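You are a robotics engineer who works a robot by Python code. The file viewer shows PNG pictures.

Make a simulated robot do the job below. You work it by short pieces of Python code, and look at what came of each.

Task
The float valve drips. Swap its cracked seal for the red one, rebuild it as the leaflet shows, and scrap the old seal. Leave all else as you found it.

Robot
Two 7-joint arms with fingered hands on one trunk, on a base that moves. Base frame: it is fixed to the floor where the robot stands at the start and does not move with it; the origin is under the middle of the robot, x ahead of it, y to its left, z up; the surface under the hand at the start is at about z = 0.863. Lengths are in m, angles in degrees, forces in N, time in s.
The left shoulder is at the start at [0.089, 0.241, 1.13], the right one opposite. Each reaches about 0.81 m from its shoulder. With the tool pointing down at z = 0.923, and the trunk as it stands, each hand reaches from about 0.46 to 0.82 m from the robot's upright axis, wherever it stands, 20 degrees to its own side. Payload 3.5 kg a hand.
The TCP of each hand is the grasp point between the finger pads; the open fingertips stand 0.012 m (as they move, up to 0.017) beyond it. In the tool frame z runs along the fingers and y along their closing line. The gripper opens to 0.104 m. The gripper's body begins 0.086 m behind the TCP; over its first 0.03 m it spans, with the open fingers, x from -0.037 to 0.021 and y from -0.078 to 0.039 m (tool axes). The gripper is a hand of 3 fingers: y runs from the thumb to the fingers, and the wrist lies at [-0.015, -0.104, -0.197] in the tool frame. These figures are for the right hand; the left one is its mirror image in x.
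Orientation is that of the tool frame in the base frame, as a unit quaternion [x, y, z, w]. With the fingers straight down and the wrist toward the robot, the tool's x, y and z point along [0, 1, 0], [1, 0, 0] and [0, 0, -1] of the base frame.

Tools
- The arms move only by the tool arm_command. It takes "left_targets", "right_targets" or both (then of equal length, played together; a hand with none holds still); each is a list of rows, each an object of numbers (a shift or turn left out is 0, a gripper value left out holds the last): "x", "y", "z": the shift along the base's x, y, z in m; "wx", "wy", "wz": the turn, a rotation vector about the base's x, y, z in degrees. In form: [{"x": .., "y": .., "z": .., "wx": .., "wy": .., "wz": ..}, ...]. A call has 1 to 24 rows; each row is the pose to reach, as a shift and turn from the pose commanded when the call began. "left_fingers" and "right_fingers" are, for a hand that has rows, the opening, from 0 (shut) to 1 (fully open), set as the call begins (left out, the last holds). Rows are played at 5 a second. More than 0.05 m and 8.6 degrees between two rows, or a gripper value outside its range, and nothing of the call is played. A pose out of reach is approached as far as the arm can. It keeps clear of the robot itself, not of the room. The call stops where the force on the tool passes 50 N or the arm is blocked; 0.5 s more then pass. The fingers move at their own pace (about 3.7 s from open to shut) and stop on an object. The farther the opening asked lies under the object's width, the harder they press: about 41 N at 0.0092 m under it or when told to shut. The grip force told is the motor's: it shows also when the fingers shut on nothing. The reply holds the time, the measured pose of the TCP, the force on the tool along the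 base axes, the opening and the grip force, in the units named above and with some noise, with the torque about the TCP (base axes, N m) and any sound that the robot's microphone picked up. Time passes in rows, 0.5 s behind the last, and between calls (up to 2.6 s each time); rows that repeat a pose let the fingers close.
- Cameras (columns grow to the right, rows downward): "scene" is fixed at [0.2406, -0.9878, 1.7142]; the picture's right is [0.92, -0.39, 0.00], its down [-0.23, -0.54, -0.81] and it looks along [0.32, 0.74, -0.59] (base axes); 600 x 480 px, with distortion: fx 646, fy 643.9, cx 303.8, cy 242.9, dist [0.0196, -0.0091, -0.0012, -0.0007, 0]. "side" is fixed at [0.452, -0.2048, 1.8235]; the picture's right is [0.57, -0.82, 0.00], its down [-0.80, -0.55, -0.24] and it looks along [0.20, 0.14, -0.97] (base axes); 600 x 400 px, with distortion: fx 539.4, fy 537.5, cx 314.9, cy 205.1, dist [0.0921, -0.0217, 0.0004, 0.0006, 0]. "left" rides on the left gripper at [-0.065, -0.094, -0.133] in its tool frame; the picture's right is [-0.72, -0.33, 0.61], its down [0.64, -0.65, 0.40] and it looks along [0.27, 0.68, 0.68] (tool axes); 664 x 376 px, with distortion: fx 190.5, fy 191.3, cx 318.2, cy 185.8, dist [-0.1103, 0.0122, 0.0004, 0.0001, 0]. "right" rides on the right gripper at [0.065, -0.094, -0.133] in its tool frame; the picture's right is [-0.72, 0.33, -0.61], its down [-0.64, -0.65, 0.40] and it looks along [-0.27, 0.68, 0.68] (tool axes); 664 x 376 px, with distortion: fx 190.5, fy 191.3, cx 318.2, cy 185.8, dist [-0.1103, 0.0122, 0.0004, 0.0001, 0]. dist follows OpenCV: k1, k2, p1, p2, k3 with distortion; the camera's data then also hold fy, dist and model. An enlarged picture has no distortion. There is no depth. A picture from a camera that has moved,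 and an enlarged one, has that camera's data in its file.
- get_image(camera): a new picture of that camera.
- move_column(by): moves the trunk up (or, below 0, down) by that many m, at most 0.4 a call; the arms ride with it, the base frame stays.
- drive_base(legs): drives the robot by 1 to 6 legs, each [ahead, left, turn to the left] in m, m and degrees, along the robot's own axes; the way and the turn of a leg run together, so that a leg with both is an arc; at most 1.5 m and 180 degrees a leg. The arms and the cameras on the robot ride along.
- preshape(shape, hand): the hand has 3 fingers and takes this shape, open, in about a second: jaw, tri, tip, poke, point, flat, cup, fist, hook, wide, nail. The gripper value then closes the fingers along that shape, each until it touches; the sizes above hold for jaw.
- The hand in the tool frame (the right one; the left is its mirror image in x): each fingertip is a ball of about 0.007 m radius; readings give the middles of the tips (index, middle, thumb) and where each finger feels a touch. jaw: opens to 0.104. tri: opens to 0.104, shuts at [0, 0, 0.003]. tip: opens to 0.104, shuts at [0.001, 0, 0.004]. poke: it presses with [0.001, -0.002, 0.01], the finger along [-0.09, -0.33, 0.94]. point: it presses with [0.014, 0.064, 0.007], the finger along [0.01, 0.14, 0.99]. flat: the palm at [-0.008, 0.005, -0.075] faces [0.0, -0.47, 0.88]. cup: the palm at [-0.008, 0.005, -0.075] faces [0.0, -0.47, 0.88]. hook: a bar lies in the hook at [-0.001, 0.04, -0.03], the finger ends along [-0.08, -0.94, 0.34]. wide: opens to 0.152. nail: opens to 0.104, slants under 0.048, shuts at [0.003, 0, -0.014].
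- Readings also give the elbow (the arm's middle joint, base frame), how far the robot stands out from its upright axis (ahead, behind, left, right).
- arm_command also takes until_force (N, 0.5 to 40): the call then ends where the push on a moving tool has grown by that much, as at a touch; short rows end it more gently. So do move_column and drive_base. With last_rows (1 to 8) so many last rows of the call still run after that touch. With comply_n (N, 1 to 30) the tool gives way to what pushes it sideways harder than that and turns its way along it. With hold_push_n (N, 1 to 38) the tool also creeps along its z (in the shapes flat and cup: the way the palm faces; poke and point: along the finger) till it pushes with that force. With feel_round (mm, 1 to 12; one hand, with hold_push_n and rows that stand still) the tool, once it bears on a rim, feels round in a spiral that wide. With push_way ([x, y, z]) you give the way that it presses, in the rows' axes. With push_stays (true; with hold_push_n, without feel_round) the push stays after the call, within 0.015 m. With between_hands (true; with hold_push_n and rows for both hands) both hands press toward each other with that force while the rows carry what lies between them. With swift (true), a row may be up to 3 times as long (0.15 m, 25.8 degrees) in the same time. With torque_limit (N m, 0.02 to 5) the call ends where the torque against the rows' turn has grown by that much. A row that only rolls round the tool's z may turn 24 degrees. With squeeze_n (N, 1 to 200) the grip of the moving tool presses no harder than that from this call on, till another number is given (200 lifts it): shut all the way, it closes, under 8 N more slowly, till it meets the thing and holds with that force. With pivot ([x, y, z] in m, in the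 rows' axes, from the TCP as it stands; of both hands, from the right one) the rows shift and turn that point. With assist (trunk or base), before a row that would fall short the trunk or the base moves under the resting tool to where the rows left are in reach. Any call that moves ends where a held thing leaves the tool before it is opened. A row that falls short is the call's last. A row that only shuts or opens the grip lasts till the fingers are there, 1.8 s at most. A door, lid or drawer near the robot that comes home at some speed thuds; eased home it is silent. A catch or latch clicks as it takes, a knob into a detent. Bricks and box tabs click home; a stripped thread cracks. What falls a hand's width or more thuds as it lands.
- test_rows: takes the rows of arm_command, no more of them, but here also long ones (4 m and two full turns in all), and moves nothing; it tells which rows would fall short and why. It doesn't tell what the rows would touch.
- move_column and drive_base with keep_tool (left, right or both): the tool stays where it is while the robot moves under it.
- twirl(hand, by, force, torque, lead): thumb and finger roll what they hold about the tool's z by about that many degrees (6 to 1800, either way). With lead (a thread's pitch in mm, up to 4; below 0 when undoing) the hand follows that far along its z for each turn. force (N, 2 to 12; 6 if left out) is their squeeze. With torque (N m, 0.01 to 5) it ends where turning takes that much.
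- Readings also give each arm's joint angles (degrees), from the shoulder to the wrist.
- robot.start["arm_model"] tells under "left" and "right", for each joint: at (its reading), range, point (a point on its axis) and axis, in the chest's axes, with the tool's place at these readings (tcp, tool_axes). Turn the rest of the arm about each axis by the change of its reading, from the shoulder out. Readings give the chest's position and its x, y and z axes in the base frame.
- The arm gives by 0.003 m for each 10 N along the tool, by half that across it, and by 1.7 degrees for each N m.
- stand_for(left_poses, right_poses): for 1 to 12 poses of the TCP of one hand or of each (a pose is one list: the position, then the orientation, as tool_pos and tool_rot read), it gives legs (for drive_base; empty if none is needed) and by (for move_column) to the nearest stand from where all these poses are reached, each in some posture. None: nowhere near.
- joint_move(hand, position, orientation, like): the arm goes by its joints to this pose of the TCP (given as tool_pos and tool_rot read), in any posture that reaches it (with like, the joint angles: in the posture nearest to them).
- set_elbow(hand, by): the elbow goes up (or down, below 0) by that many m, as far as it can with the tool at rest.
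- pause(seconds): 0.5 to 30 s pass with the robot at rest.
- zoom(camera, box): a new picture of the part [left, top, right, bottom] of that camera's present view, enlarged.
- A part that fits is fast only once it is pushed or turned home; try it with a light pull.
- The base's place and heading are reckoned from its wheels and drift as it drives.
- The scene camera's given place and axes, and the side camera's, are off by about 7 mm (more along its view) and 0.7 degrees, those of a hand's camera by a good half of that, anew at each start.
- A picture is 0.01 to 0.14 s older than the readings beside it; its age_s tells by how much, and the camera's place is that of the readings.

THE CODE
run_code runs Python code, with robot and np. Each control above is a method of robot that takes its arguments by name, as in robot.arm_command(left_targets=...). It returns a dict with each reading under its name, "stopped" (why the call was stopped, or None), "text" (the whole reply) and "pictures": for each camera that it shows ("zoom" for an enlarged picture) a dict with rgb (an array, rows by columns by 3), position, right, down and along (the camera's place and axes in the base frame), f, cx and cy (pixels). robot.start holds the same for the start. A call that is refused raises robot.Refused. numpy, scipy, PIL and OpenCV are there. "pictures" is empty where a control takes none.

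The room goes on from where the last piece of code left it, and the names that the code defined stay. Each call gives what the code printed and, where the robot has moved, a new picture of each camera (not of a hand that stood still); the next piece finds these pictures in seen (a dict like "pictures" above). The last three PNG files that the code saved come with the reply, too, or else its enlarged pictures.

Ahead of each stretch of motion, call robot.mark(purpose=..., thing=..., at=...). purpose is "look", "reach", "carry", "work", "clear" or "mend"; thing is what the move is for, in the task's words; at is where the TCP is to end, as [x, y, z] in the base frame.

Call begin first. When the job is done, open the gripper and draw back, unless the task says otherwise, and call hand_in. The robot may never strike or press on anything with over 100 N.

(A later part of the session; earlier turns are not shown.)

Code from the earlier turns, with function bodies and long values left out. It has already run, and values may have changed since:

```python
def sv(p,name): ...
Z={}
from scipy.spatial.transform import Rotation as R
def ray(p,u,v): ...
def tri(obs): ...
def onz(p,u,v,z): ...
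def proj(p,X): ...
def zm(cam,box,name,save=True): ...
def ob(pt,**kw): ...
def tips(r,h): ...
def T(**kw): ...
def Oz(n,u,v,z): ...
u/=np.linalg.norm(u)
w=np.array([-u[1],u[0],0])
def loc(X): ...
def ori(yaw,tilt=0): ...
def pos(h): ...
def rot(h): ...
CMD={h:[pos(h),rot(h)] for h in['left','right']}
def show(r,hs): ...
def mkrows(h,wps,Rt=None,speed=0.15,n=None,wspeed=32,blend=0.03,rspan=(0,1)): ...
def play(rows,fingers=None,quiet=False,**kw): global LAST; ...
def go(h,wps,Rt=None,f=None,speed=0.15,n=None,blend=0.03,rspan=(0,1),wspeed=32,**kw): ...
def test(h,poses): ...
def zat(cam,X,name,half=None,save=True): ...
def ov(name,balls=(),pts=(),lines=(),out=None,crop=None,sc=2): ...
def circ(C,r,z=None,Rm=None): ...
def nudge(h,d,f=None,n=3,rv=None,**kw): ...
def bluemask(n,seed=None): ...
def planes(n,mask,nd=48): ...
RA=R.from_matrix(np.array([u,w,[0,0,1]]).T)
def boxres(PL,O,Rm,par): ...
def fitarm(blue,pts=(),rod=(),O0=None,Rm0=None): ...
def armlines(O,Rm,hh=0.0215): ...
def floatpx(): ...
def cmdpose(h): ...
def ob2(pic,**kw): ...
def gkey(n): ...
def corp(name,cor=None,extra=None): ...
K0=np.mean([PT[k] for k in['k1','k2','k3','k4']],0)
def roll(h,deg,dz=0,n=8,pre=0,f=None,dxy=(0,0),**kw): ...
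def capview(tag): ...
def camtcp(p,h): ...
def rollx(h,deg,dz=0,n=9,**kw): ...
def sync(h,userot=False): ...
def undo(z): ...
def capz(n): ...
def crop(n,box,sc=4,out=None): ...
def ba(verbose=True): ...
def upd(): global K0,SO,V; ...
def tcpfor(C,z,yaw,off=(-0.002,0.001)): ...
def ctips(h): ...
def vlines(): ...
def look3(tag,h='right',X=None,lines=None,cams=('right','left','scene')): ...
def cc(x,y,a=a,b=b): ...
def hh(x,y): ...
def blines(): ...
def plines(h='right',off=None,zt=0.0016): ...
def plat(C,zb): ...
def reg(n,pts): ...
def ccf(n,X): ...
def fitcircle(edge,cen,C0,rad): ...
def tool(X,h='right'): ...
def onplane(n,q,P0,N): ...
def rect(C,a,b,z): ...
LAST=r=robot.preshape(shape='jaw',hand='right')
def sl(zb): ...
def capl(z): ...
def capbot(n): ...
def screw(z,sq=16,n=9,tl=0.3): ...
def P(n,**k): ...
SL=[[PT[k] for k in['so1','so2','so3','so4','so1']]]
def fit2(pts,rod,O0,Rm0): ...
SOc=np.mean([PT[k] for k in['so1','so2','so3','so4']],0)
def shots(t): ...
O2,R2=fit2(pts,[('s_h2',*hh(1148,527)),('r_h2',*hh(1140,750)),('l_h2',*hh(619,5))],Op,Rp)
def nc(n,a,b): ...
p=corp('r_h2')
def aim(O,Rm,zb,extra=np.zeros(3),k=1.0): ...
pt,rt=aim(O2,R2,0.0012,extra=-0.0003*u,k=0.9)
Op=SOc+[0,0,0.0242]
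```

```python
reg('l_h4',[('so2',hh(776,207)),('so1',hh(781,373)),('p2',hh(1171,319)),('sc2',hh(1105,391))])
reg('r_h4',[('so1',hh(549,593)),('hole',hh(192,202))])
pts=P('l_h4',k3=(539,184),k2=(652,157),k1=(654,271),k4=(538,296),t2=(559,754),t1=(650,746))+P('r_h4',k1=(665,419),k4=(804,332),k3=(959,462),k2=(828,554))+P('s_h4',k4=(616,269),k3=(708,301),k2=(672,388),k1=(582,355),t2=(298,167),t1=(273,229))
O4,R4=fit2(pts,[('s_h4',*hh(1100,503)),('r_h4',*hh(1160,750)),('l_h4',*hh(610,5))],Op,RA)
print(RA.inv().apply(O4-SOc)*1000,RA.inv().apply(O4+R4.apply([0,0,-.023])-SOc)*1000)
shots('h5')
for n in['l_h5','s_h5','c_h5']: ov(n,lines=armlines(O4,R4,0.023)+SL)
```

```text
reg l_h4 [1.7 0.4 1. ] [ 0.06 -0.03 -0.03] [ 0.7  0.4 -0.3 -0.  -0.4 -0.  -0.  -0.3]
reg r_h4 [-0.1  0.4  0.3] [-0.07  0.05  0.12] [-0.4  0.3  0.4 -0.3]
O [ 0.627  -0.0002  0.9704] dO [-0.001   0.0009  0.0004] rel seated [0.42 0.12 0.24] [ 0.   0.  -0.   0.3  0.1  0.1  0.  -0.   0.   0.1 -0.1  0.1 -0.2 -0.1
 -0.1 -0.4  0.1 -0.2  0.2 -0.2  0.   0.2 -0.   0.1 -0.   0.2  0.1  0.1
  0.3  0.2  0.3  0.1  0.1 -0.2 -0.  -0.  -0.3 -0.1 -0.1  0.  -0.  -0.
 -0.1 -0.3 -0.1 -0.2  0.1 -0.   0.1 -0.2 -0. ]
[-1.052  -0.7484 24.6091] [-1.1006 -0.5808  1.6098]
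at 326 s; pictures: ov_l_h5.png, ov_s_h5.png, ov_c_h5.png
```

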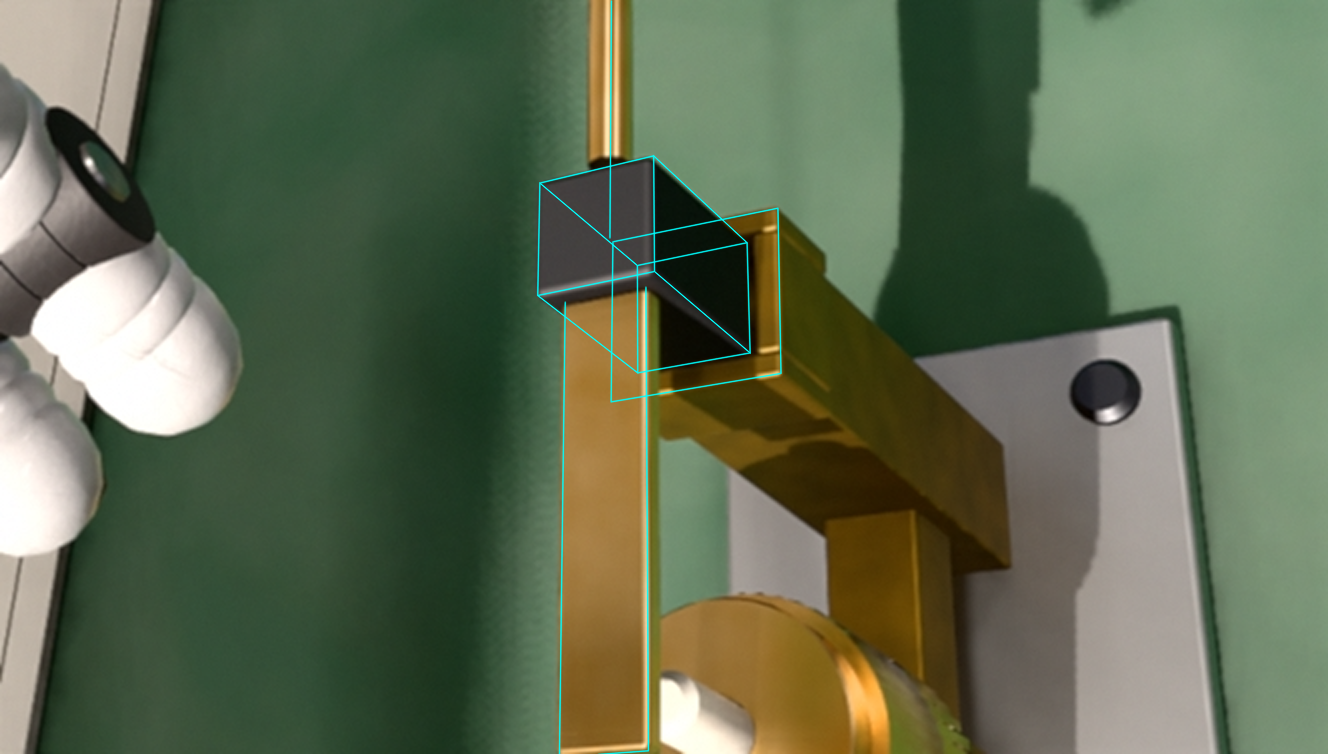

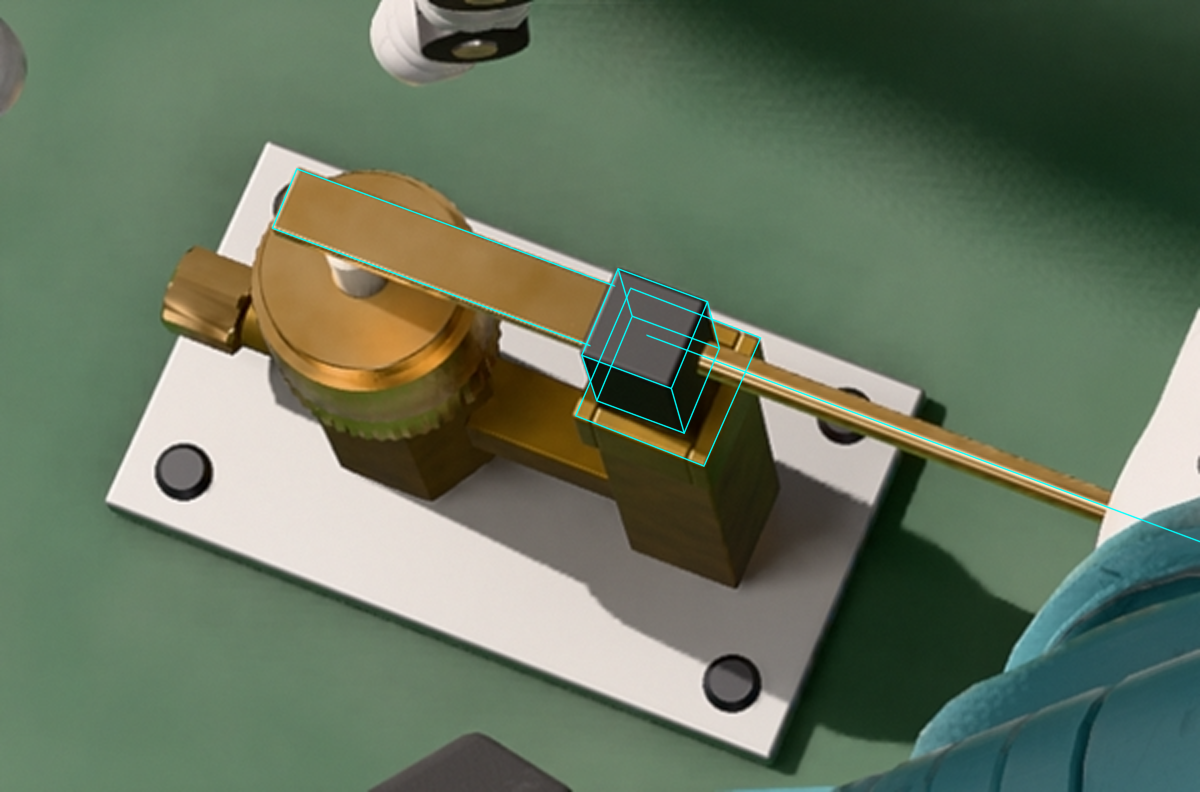

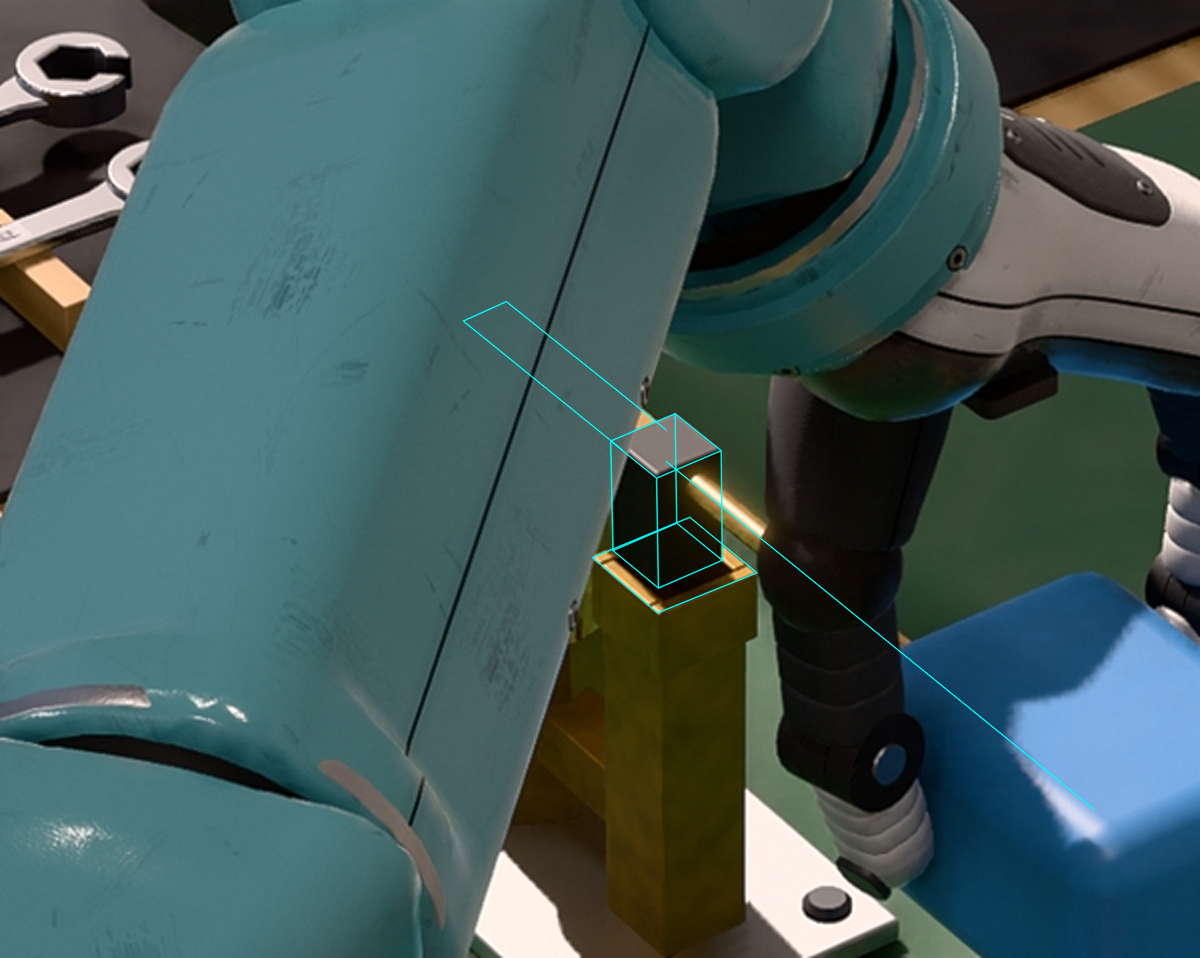

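```python
dd=0.001*u+0.0005*w
rows=[dict(x=float(dd[0]*a),y=float(dd[1]*a),z=-z/1000) for a,z in[(0.7,0),(1,0.4),(1,1.3),(1,2.6),(1,4),(1,5.5),(1,7),(1,8.2),(1,9)]]
r=play({'right':rows},until_force=2.0)
shots('h6')
for n in['r_h6','l_h6','c_h6']: ov(n,lines=armlines(K0,RA,0.0157) if n[0]=='c' else ())
```

```text
t 328.1 stopped: None
  right [0.6547, -0.1041, 0.9614] rpy [-2.2  0.4 13.1] F [-0.1, -0.5, -1.3] T [0.08, 0.03, 0.01] open 0.0447 grip 20.1 
   tips [[0.0055, 0.03, 0.0041], [-0.0112, 0.0289, 0.0037], [-0.0001, -0.0337, 0.0029]] q [95.8, 24.8, -76.8, 80.5, -122.4, 73.5, -137.8]
   right_touch : [[0.0059, 0.0252, 0.0049], [-0.0112, 0.0247, 0.004], [-0.0001, -0.0287, 0.0028]]
   right joints allow a turn about the tool's z of : [80.0, -20.0]
at 328 s; pictures: scene, right, side, ov_r_h6.png, ov_l_h6.png, ov_c_h6.png
```

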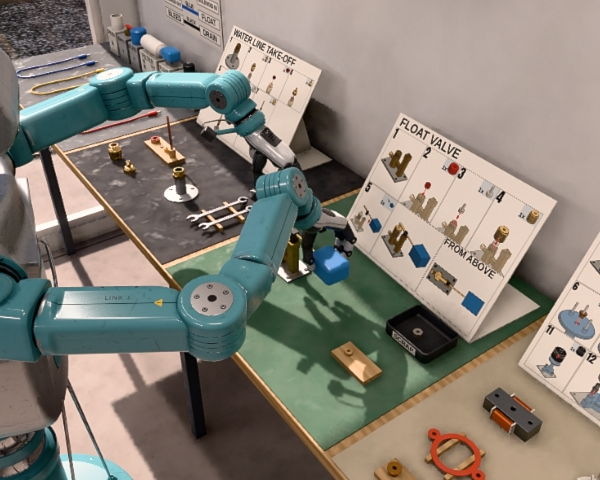

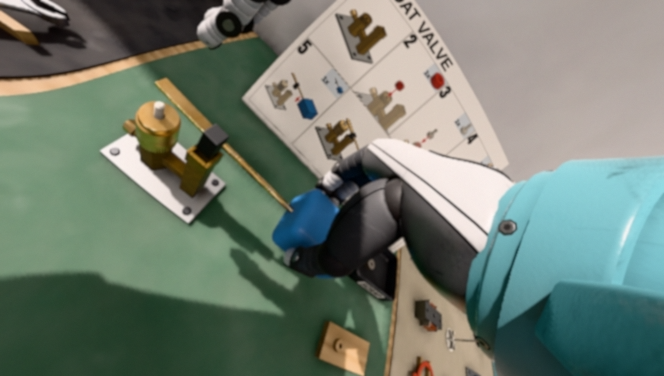

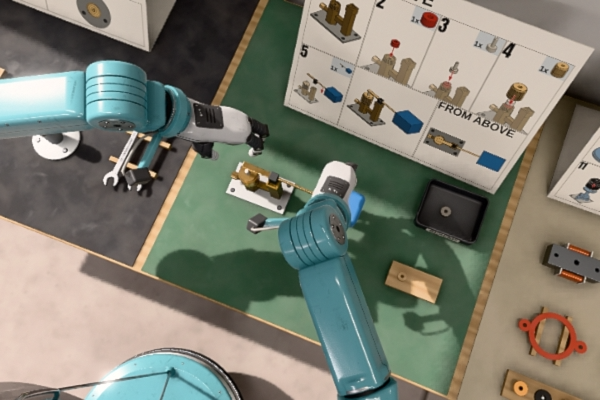

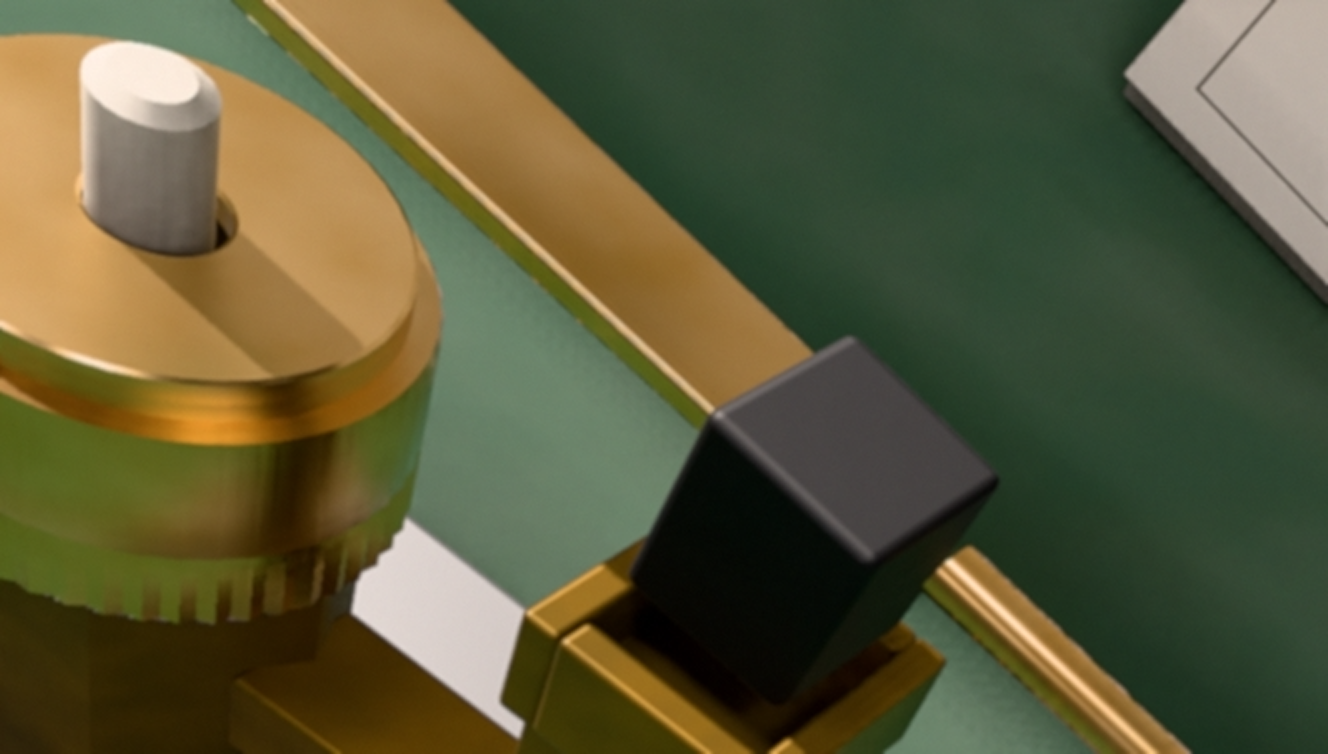

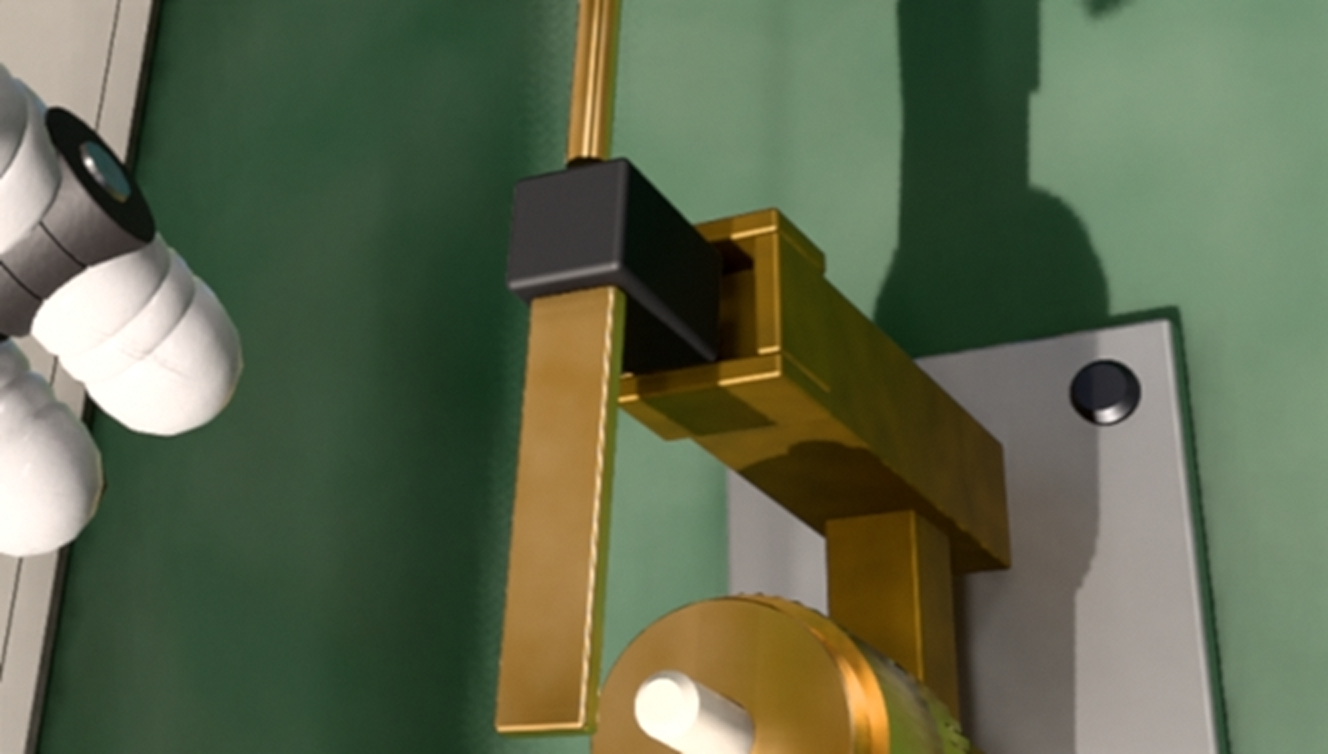

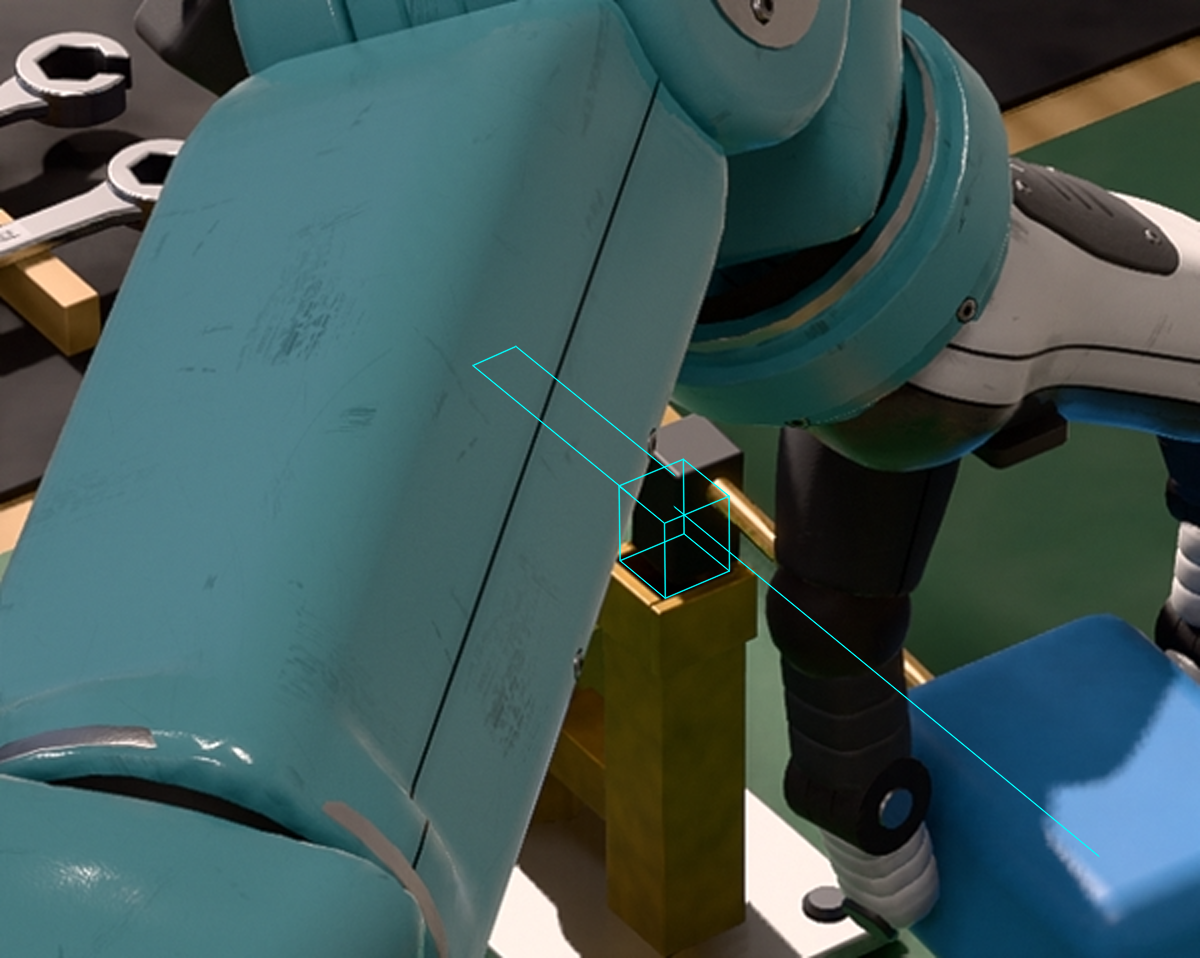

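```python
reg('l_h6',[('so2',hh(776,207)),('so1',hh(781,373)),('p2',hh(1171,319)),('sc2',hh(1105,391))])
reg('r_h6',[('so1',hh(525,611)),('hole',hh(157,205)),('so3',hh(946,659))])
pts=P('l_h6',k3=(514,184),k2=(627,156),k1=(622,268),k4=(507,291),t2=(496,732),t1=(588,728))+P('r_h6',k1=(711,412),k4=(851,334),k3=(1000,480),k2=(867,565))
O6,R6=fit2(pts,[('r_h6',*hh(1130,750)),('l_h6',*hh(600,5))],O4,RA)
print(RA.inv().apply(O6-SOc)*1000,RA.inv().apply(O6+R6.apply([0,0,-.023])-SOc)*1000)
for n in['s_h6','c_h6']: ov(n,lines=armlines(O6,R6,0.023)+SL)
```

```text
reg l_h6 [1.6 0.4 1. ] [ 0.06 -0.03 -0.03] [ 0.7  0.3 -0.3 -0.  -0.4 -0.  -0.  -0.3]
reg r_h6 [ 1.3 -0.1 -0.1] [ 0.1   0.07 -0.03] [-0.2  0.8  0.1 -0.2  0.2 -0.8]
O [ 0.631  -0.0007  0.9695] dO [ 0.0039 -0.0005 -0.0008] rel seated [ 0.55  5.48 -0.49] [-0.  -0.2  0.1 -0.   0.  -0.   0.1  0.   0.   0.2 -0.1  0.2 -0.1 -0.
 -0.1 -0.1  0.4 -0.1  0.3 -0.4 -0.1  0.1 -0.2 -0.  -0.2  0.  -0.1  0.1
  0.1  0.1  0.5  0.1]
[ 0.3459  2.9633 23.8001] [-1.8495  3.2048  0.9064]
at 328 s; pictures: ov_s_h6.png, ov_c_h6.png
```

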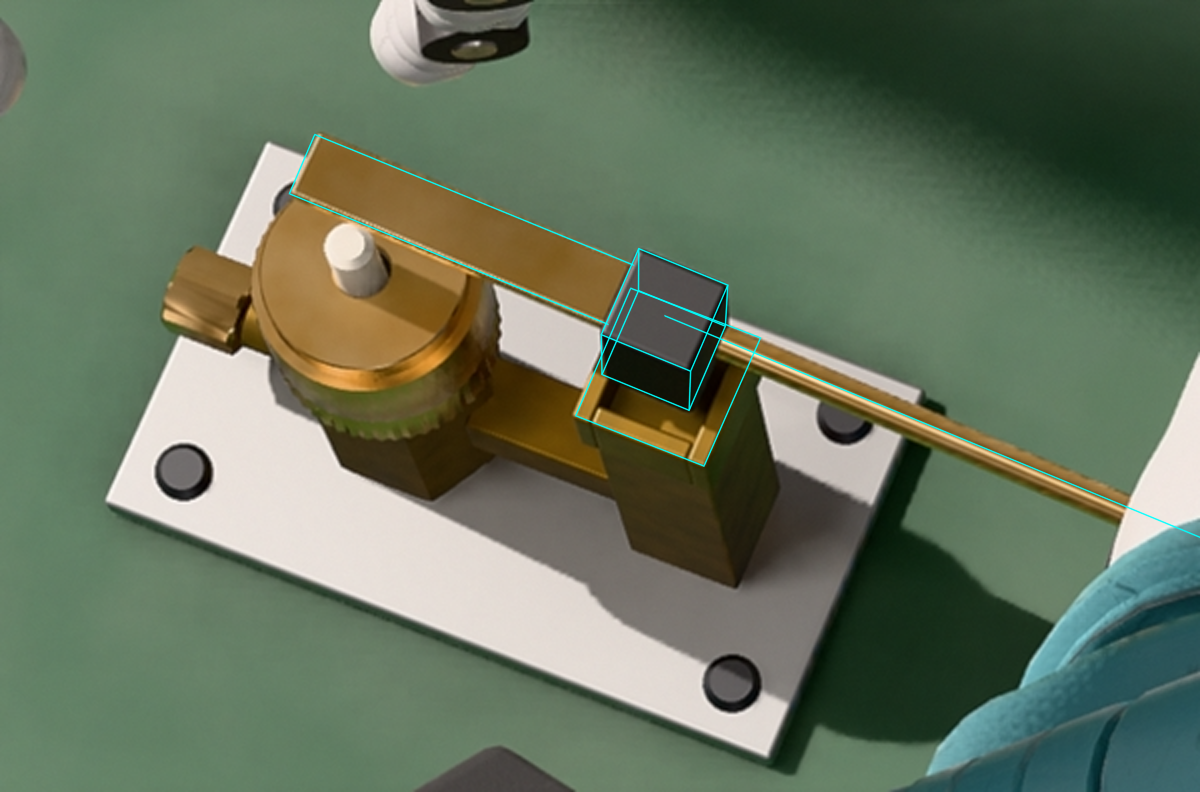

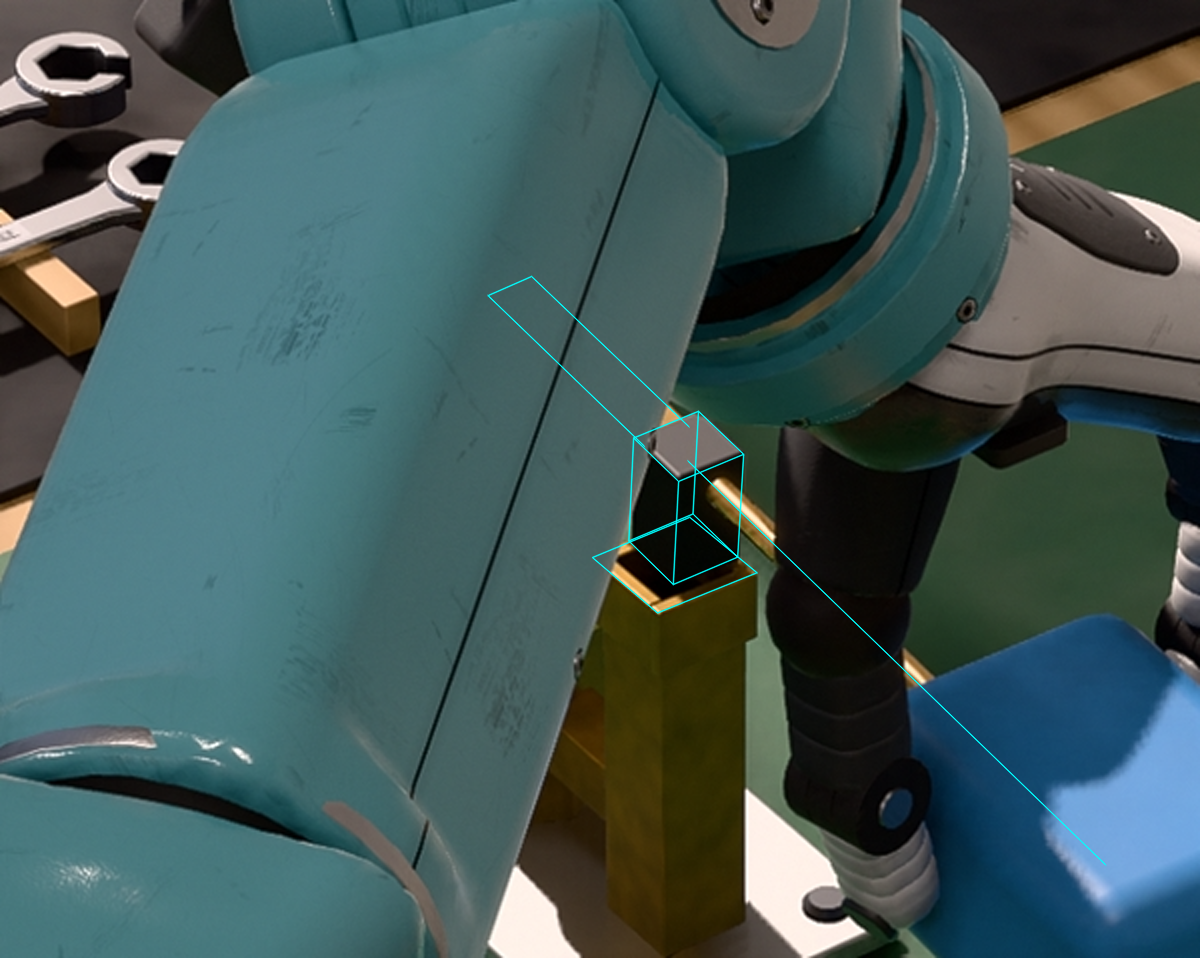

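```python
dd=-0.0042*w+0.0004*u
r=nudge('right',dd,n=5)
shots('h7')
for n in['r_h7','l_h7','s_h7']: ov(n)
```

```text
t 329.3 stopped: None
  right [0.6503, -0.103, 0.9618] rpy [-2.6  0.5 13. ] F [0.0, -0.8, -0.3] T [0.05, 0.03, -0.05] open 0.0447 grip 20.0 
   tips [[0.0055, 0.03, 0.0041], [-0.0112, 0.0289, 0.0037], [-0.0001, -0.0337, 0.0029]] q [95.8, 25.2, -77.0, 81.5, -122.4, 74.2, -137.3]
   right_touch : [[0.0063, 0.0249, 0.0042], [-0.0111, 0.025, 0.0038], [0.0, -0.029, 0.0034]]
   right joints allow a turn about the tool's z of : [90.0, -20.0]
at 329 s; pictures: scene, right, side, ov_r_h7.png, ov_l_h7.png, ov_s_h7.png
```

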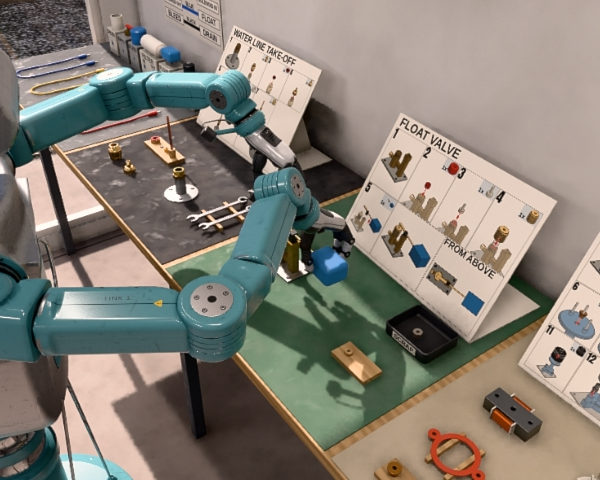

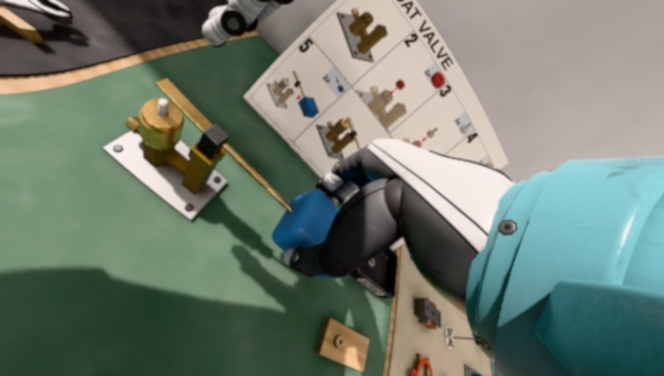

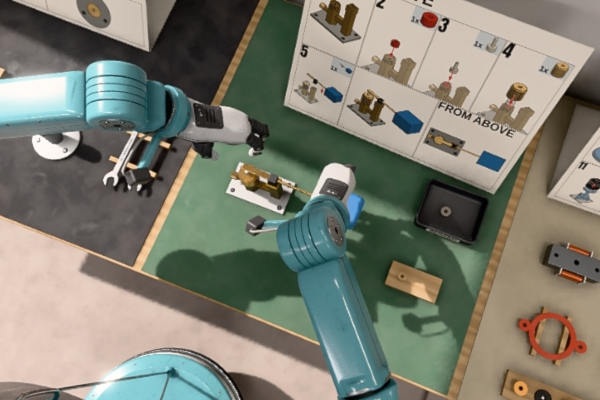

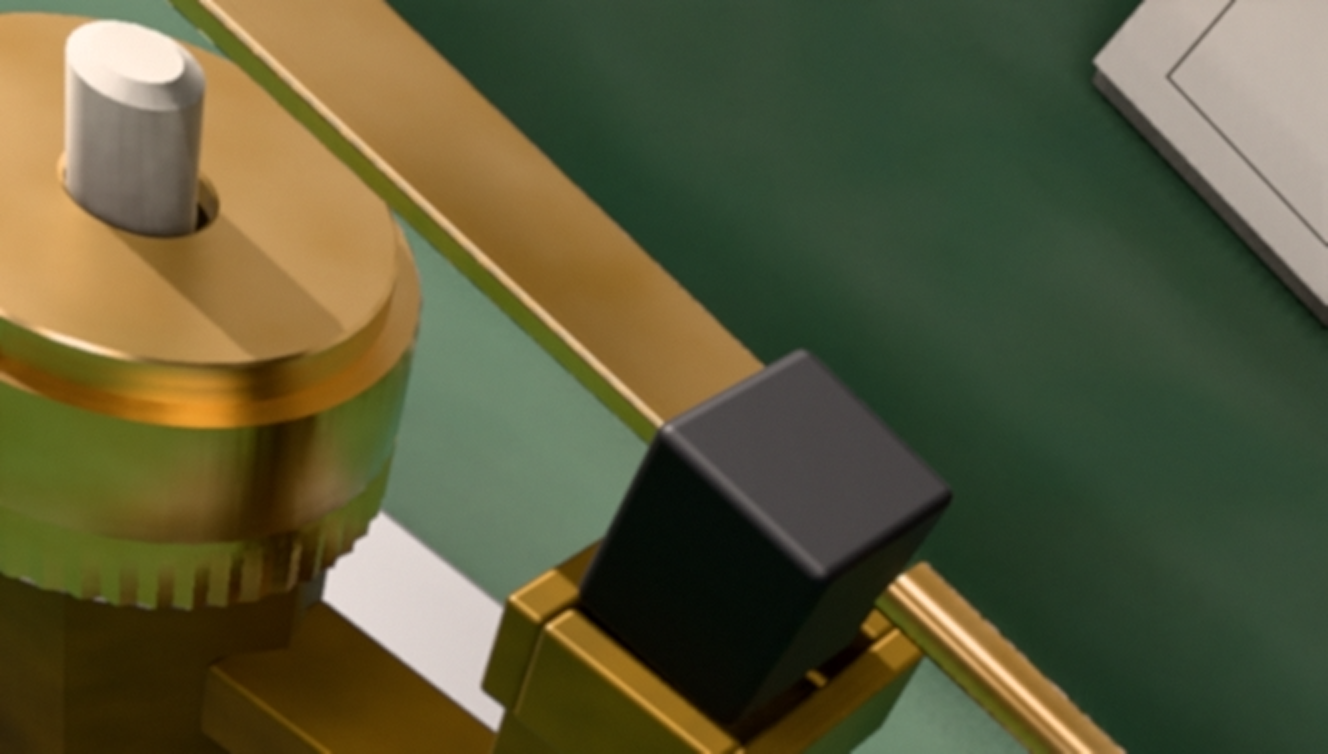

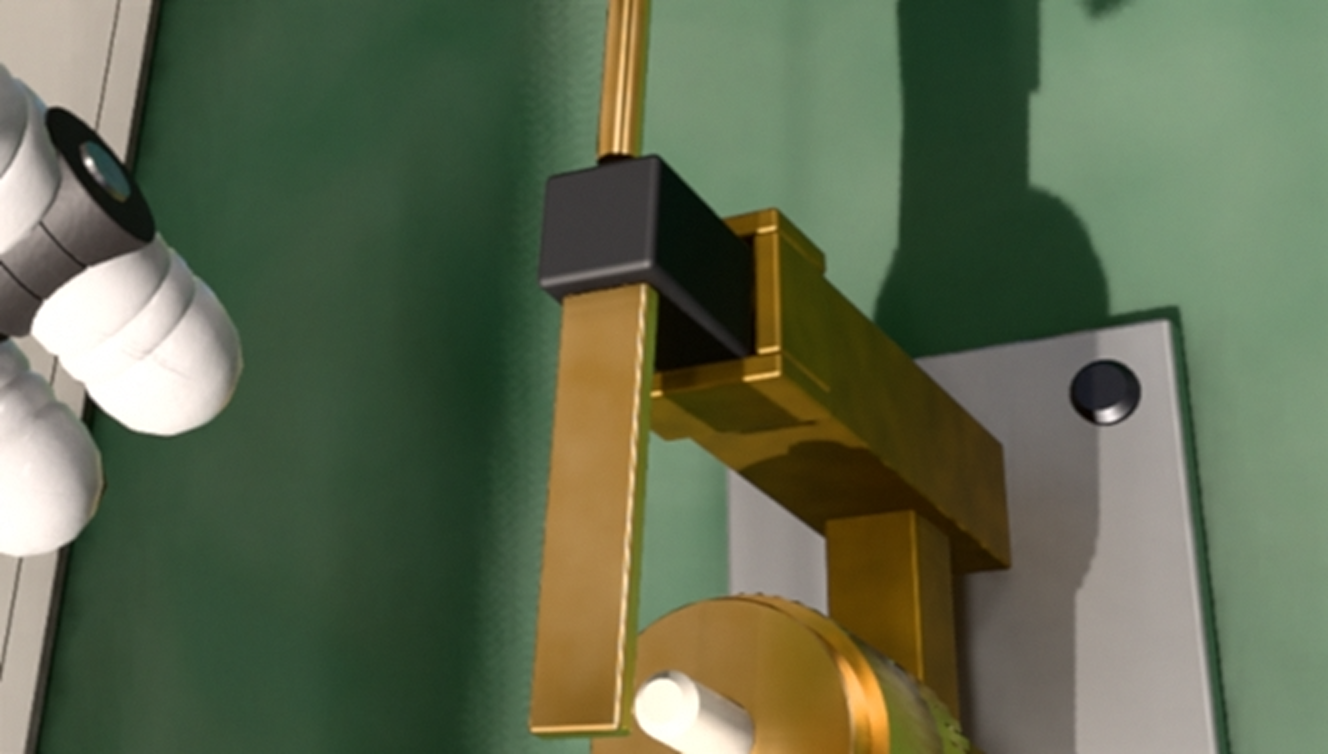

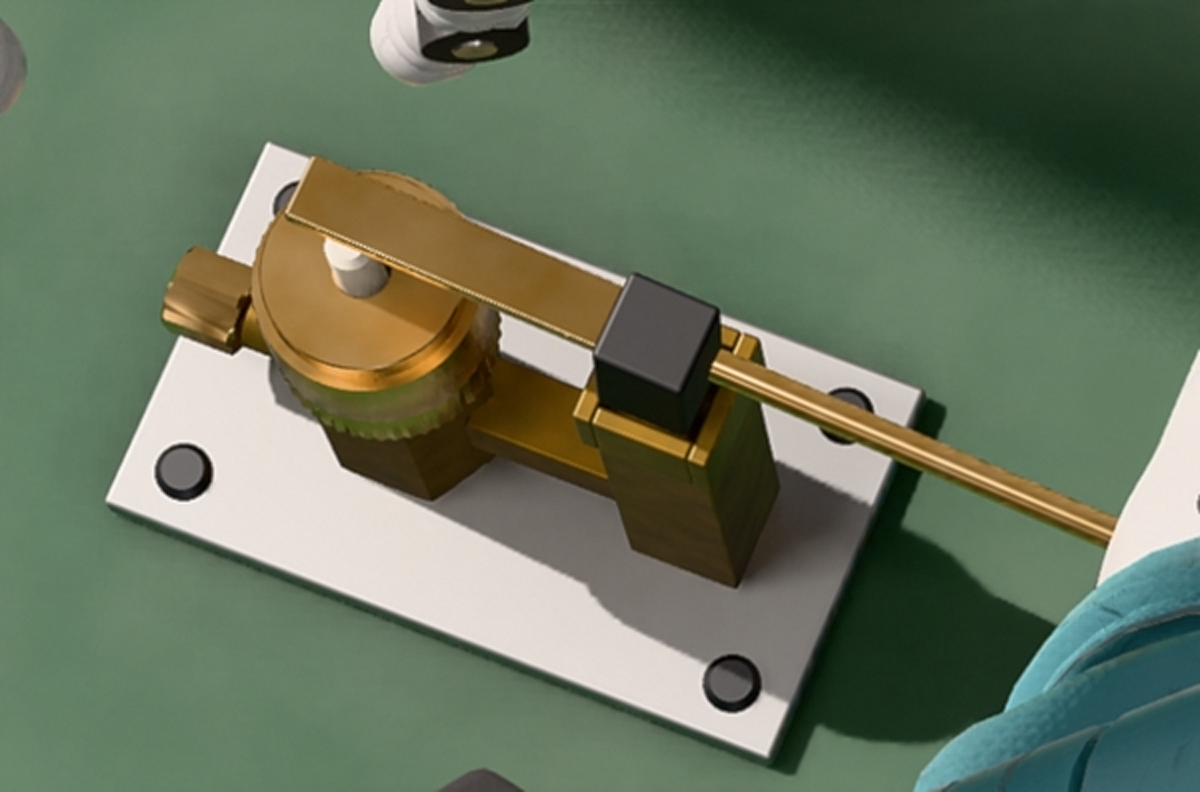

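```python
LR=[('so2',hh(776,207)),('so1',hh(781,373)),('p2',hh(1171,319)),('sc2',hh(1105,391))]
reg('l_h7',LR)
reg('r_h7',[('so1',hh(508,598)),('hole',hh(139,184))])
pts=P('l_h7',k3=(546,179),k2=(659,153),k1=(654,265),k4=(540,288),t2=(530,734),t1=(623,729))+P('r_h7',k1=(660,428),k4=(803,348),k3=(953,494),k2=(819,581))+P('s_h7',k4=(635,272),k3=(721,310),k2=(680,394),k1=(594,357),t2=(313,155),t1=(286,214))
O7,R7=fit2(pts,[('r_h7',*hh(1085,750)),('l_h7',*hh(630,5)),('s_h7',*hh(1105,528))],O6,R6)
print(RA.inv().apply(O7-SOc)*1000,RA.inv().apply(O7+R7.apply([0,0,-.023])-SOc)*1000)
for n in['c_h7']: ov(n,lines=armlines(O7,R7,0.023)+SL,crop=[230,160,450,350],sc=5)
```

```text
reg l_h7 [1.6 0.4 1. ] [ 0.06 -0.03 -0.03] [ 0.7  0.3 -0.3 -0.  -0.4 -0.  -0.  -0.3]
reg r_h7 [1.6 0.2 1.2] [ 0.02  0.07 -0.1 ] [ 0.3 -0.2 -0.3  0.2]
O [ 0.6279 -0.0016  0.9686] dO [-0.0031 -0.0009 -0.0009] rel seated [ 0.24  3.92 -1.46] [ 0.1 -0.   0.1  0.1  0.   0.1  0.1 -0.   0.   0.2  0.1  0.1 -0.1 -0.1
 -0.1 -0.3  0.4 -0.2  0.2 -0.3 -0.   0.2 -0.1  0.1  0.   0.1  0.   0.1
  0.1  0.1 -0.1 -0.2 -0.1 -0.3  0.2 -0.   0.   0.1  0.   0.  -0.  -0.
 -0.1 -0.1 -0.1 -0.1 -0.  -0.  -0.5  0.1  0.1]
[ 0.5356 -0.28   22.8583] [-1.0335 -0.1422 -0.0877]
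at 329 s; pictures: ov_c_h7.png
```

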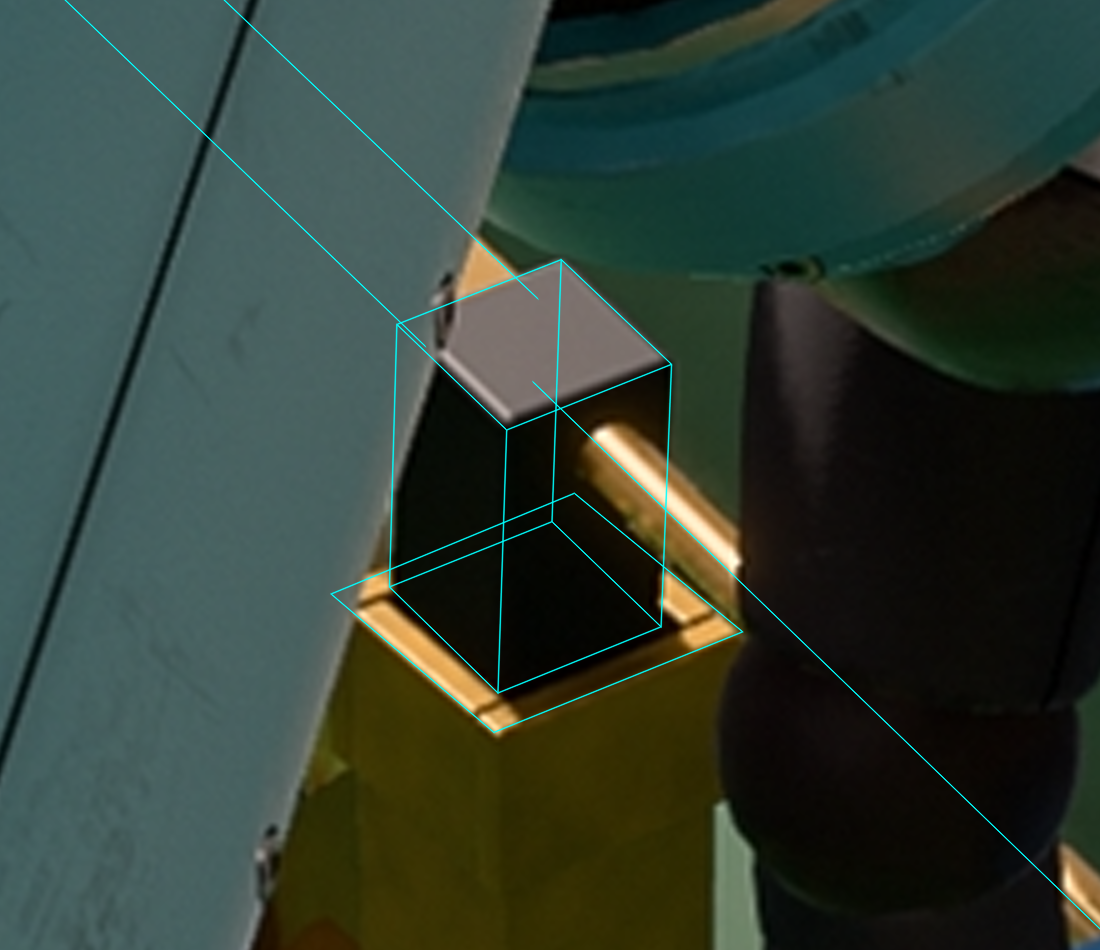

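```python
pc,rc=CMD['right'];rows=[]
for zb,k in[(-0.0002,0.05),(-0.0006,0.2),(-0.0012,0.4),(-0.002,0.6),(-0.003,0.8),(-0.004,0.95),(-0.0045,1.0)]:
    pt,rt=aim(O7,R7,zb,extra=0.0004*u*min(1,k*2),k=k);d=pt-pc;a=np.degrees((rt*rc.inv()).as_rotvec())
    rows.append(dict(x=float(d[0]),y=float(d[1]),z=float(d[2]),wx=float(a[0]),wy=float(a[1]),wz=float(a[2])))
print(robot.test_rows(right_targets=rows)['text'][:80])
r=play({'right':rows},until_force=4.0)
shots('h8')
for n in['r_h8','l_h8','s_h8']: ov(n)
```

```text
every row is in reach
right fingertips at the last pose, as now bent (base frame
t 330.9 stopped: None
  right [0.6527, -0.1047, 0.9646] rpy [-6.   0.8 14. ] F [-0.5, 2.8, 0.2] T [0.07, 0.03, 0.02] open 0.0451 grip 19.9 
   tips [[0.0055, 0.03, 0.0041], [-0.0112, 0.0289, 0.0037], [-0.0001, -0.0337, 0.0029]] q [97.2, 23.5, -78.3, 80.0, -123.2, 75.6, -139.2]
   right_touch : [[0.0064, 0.0253, 0.0043], [-0.0102, 0.0247, 0.0041], [0.0007, -0.0284, 0.0024]]
   right joints allow a turn about the tool's z of : [80.0, -20.0]
at 331 s; pictures: scene, right, side, ov_r_h8.png, ov_l_h8.png, ov_s_h8.png
```

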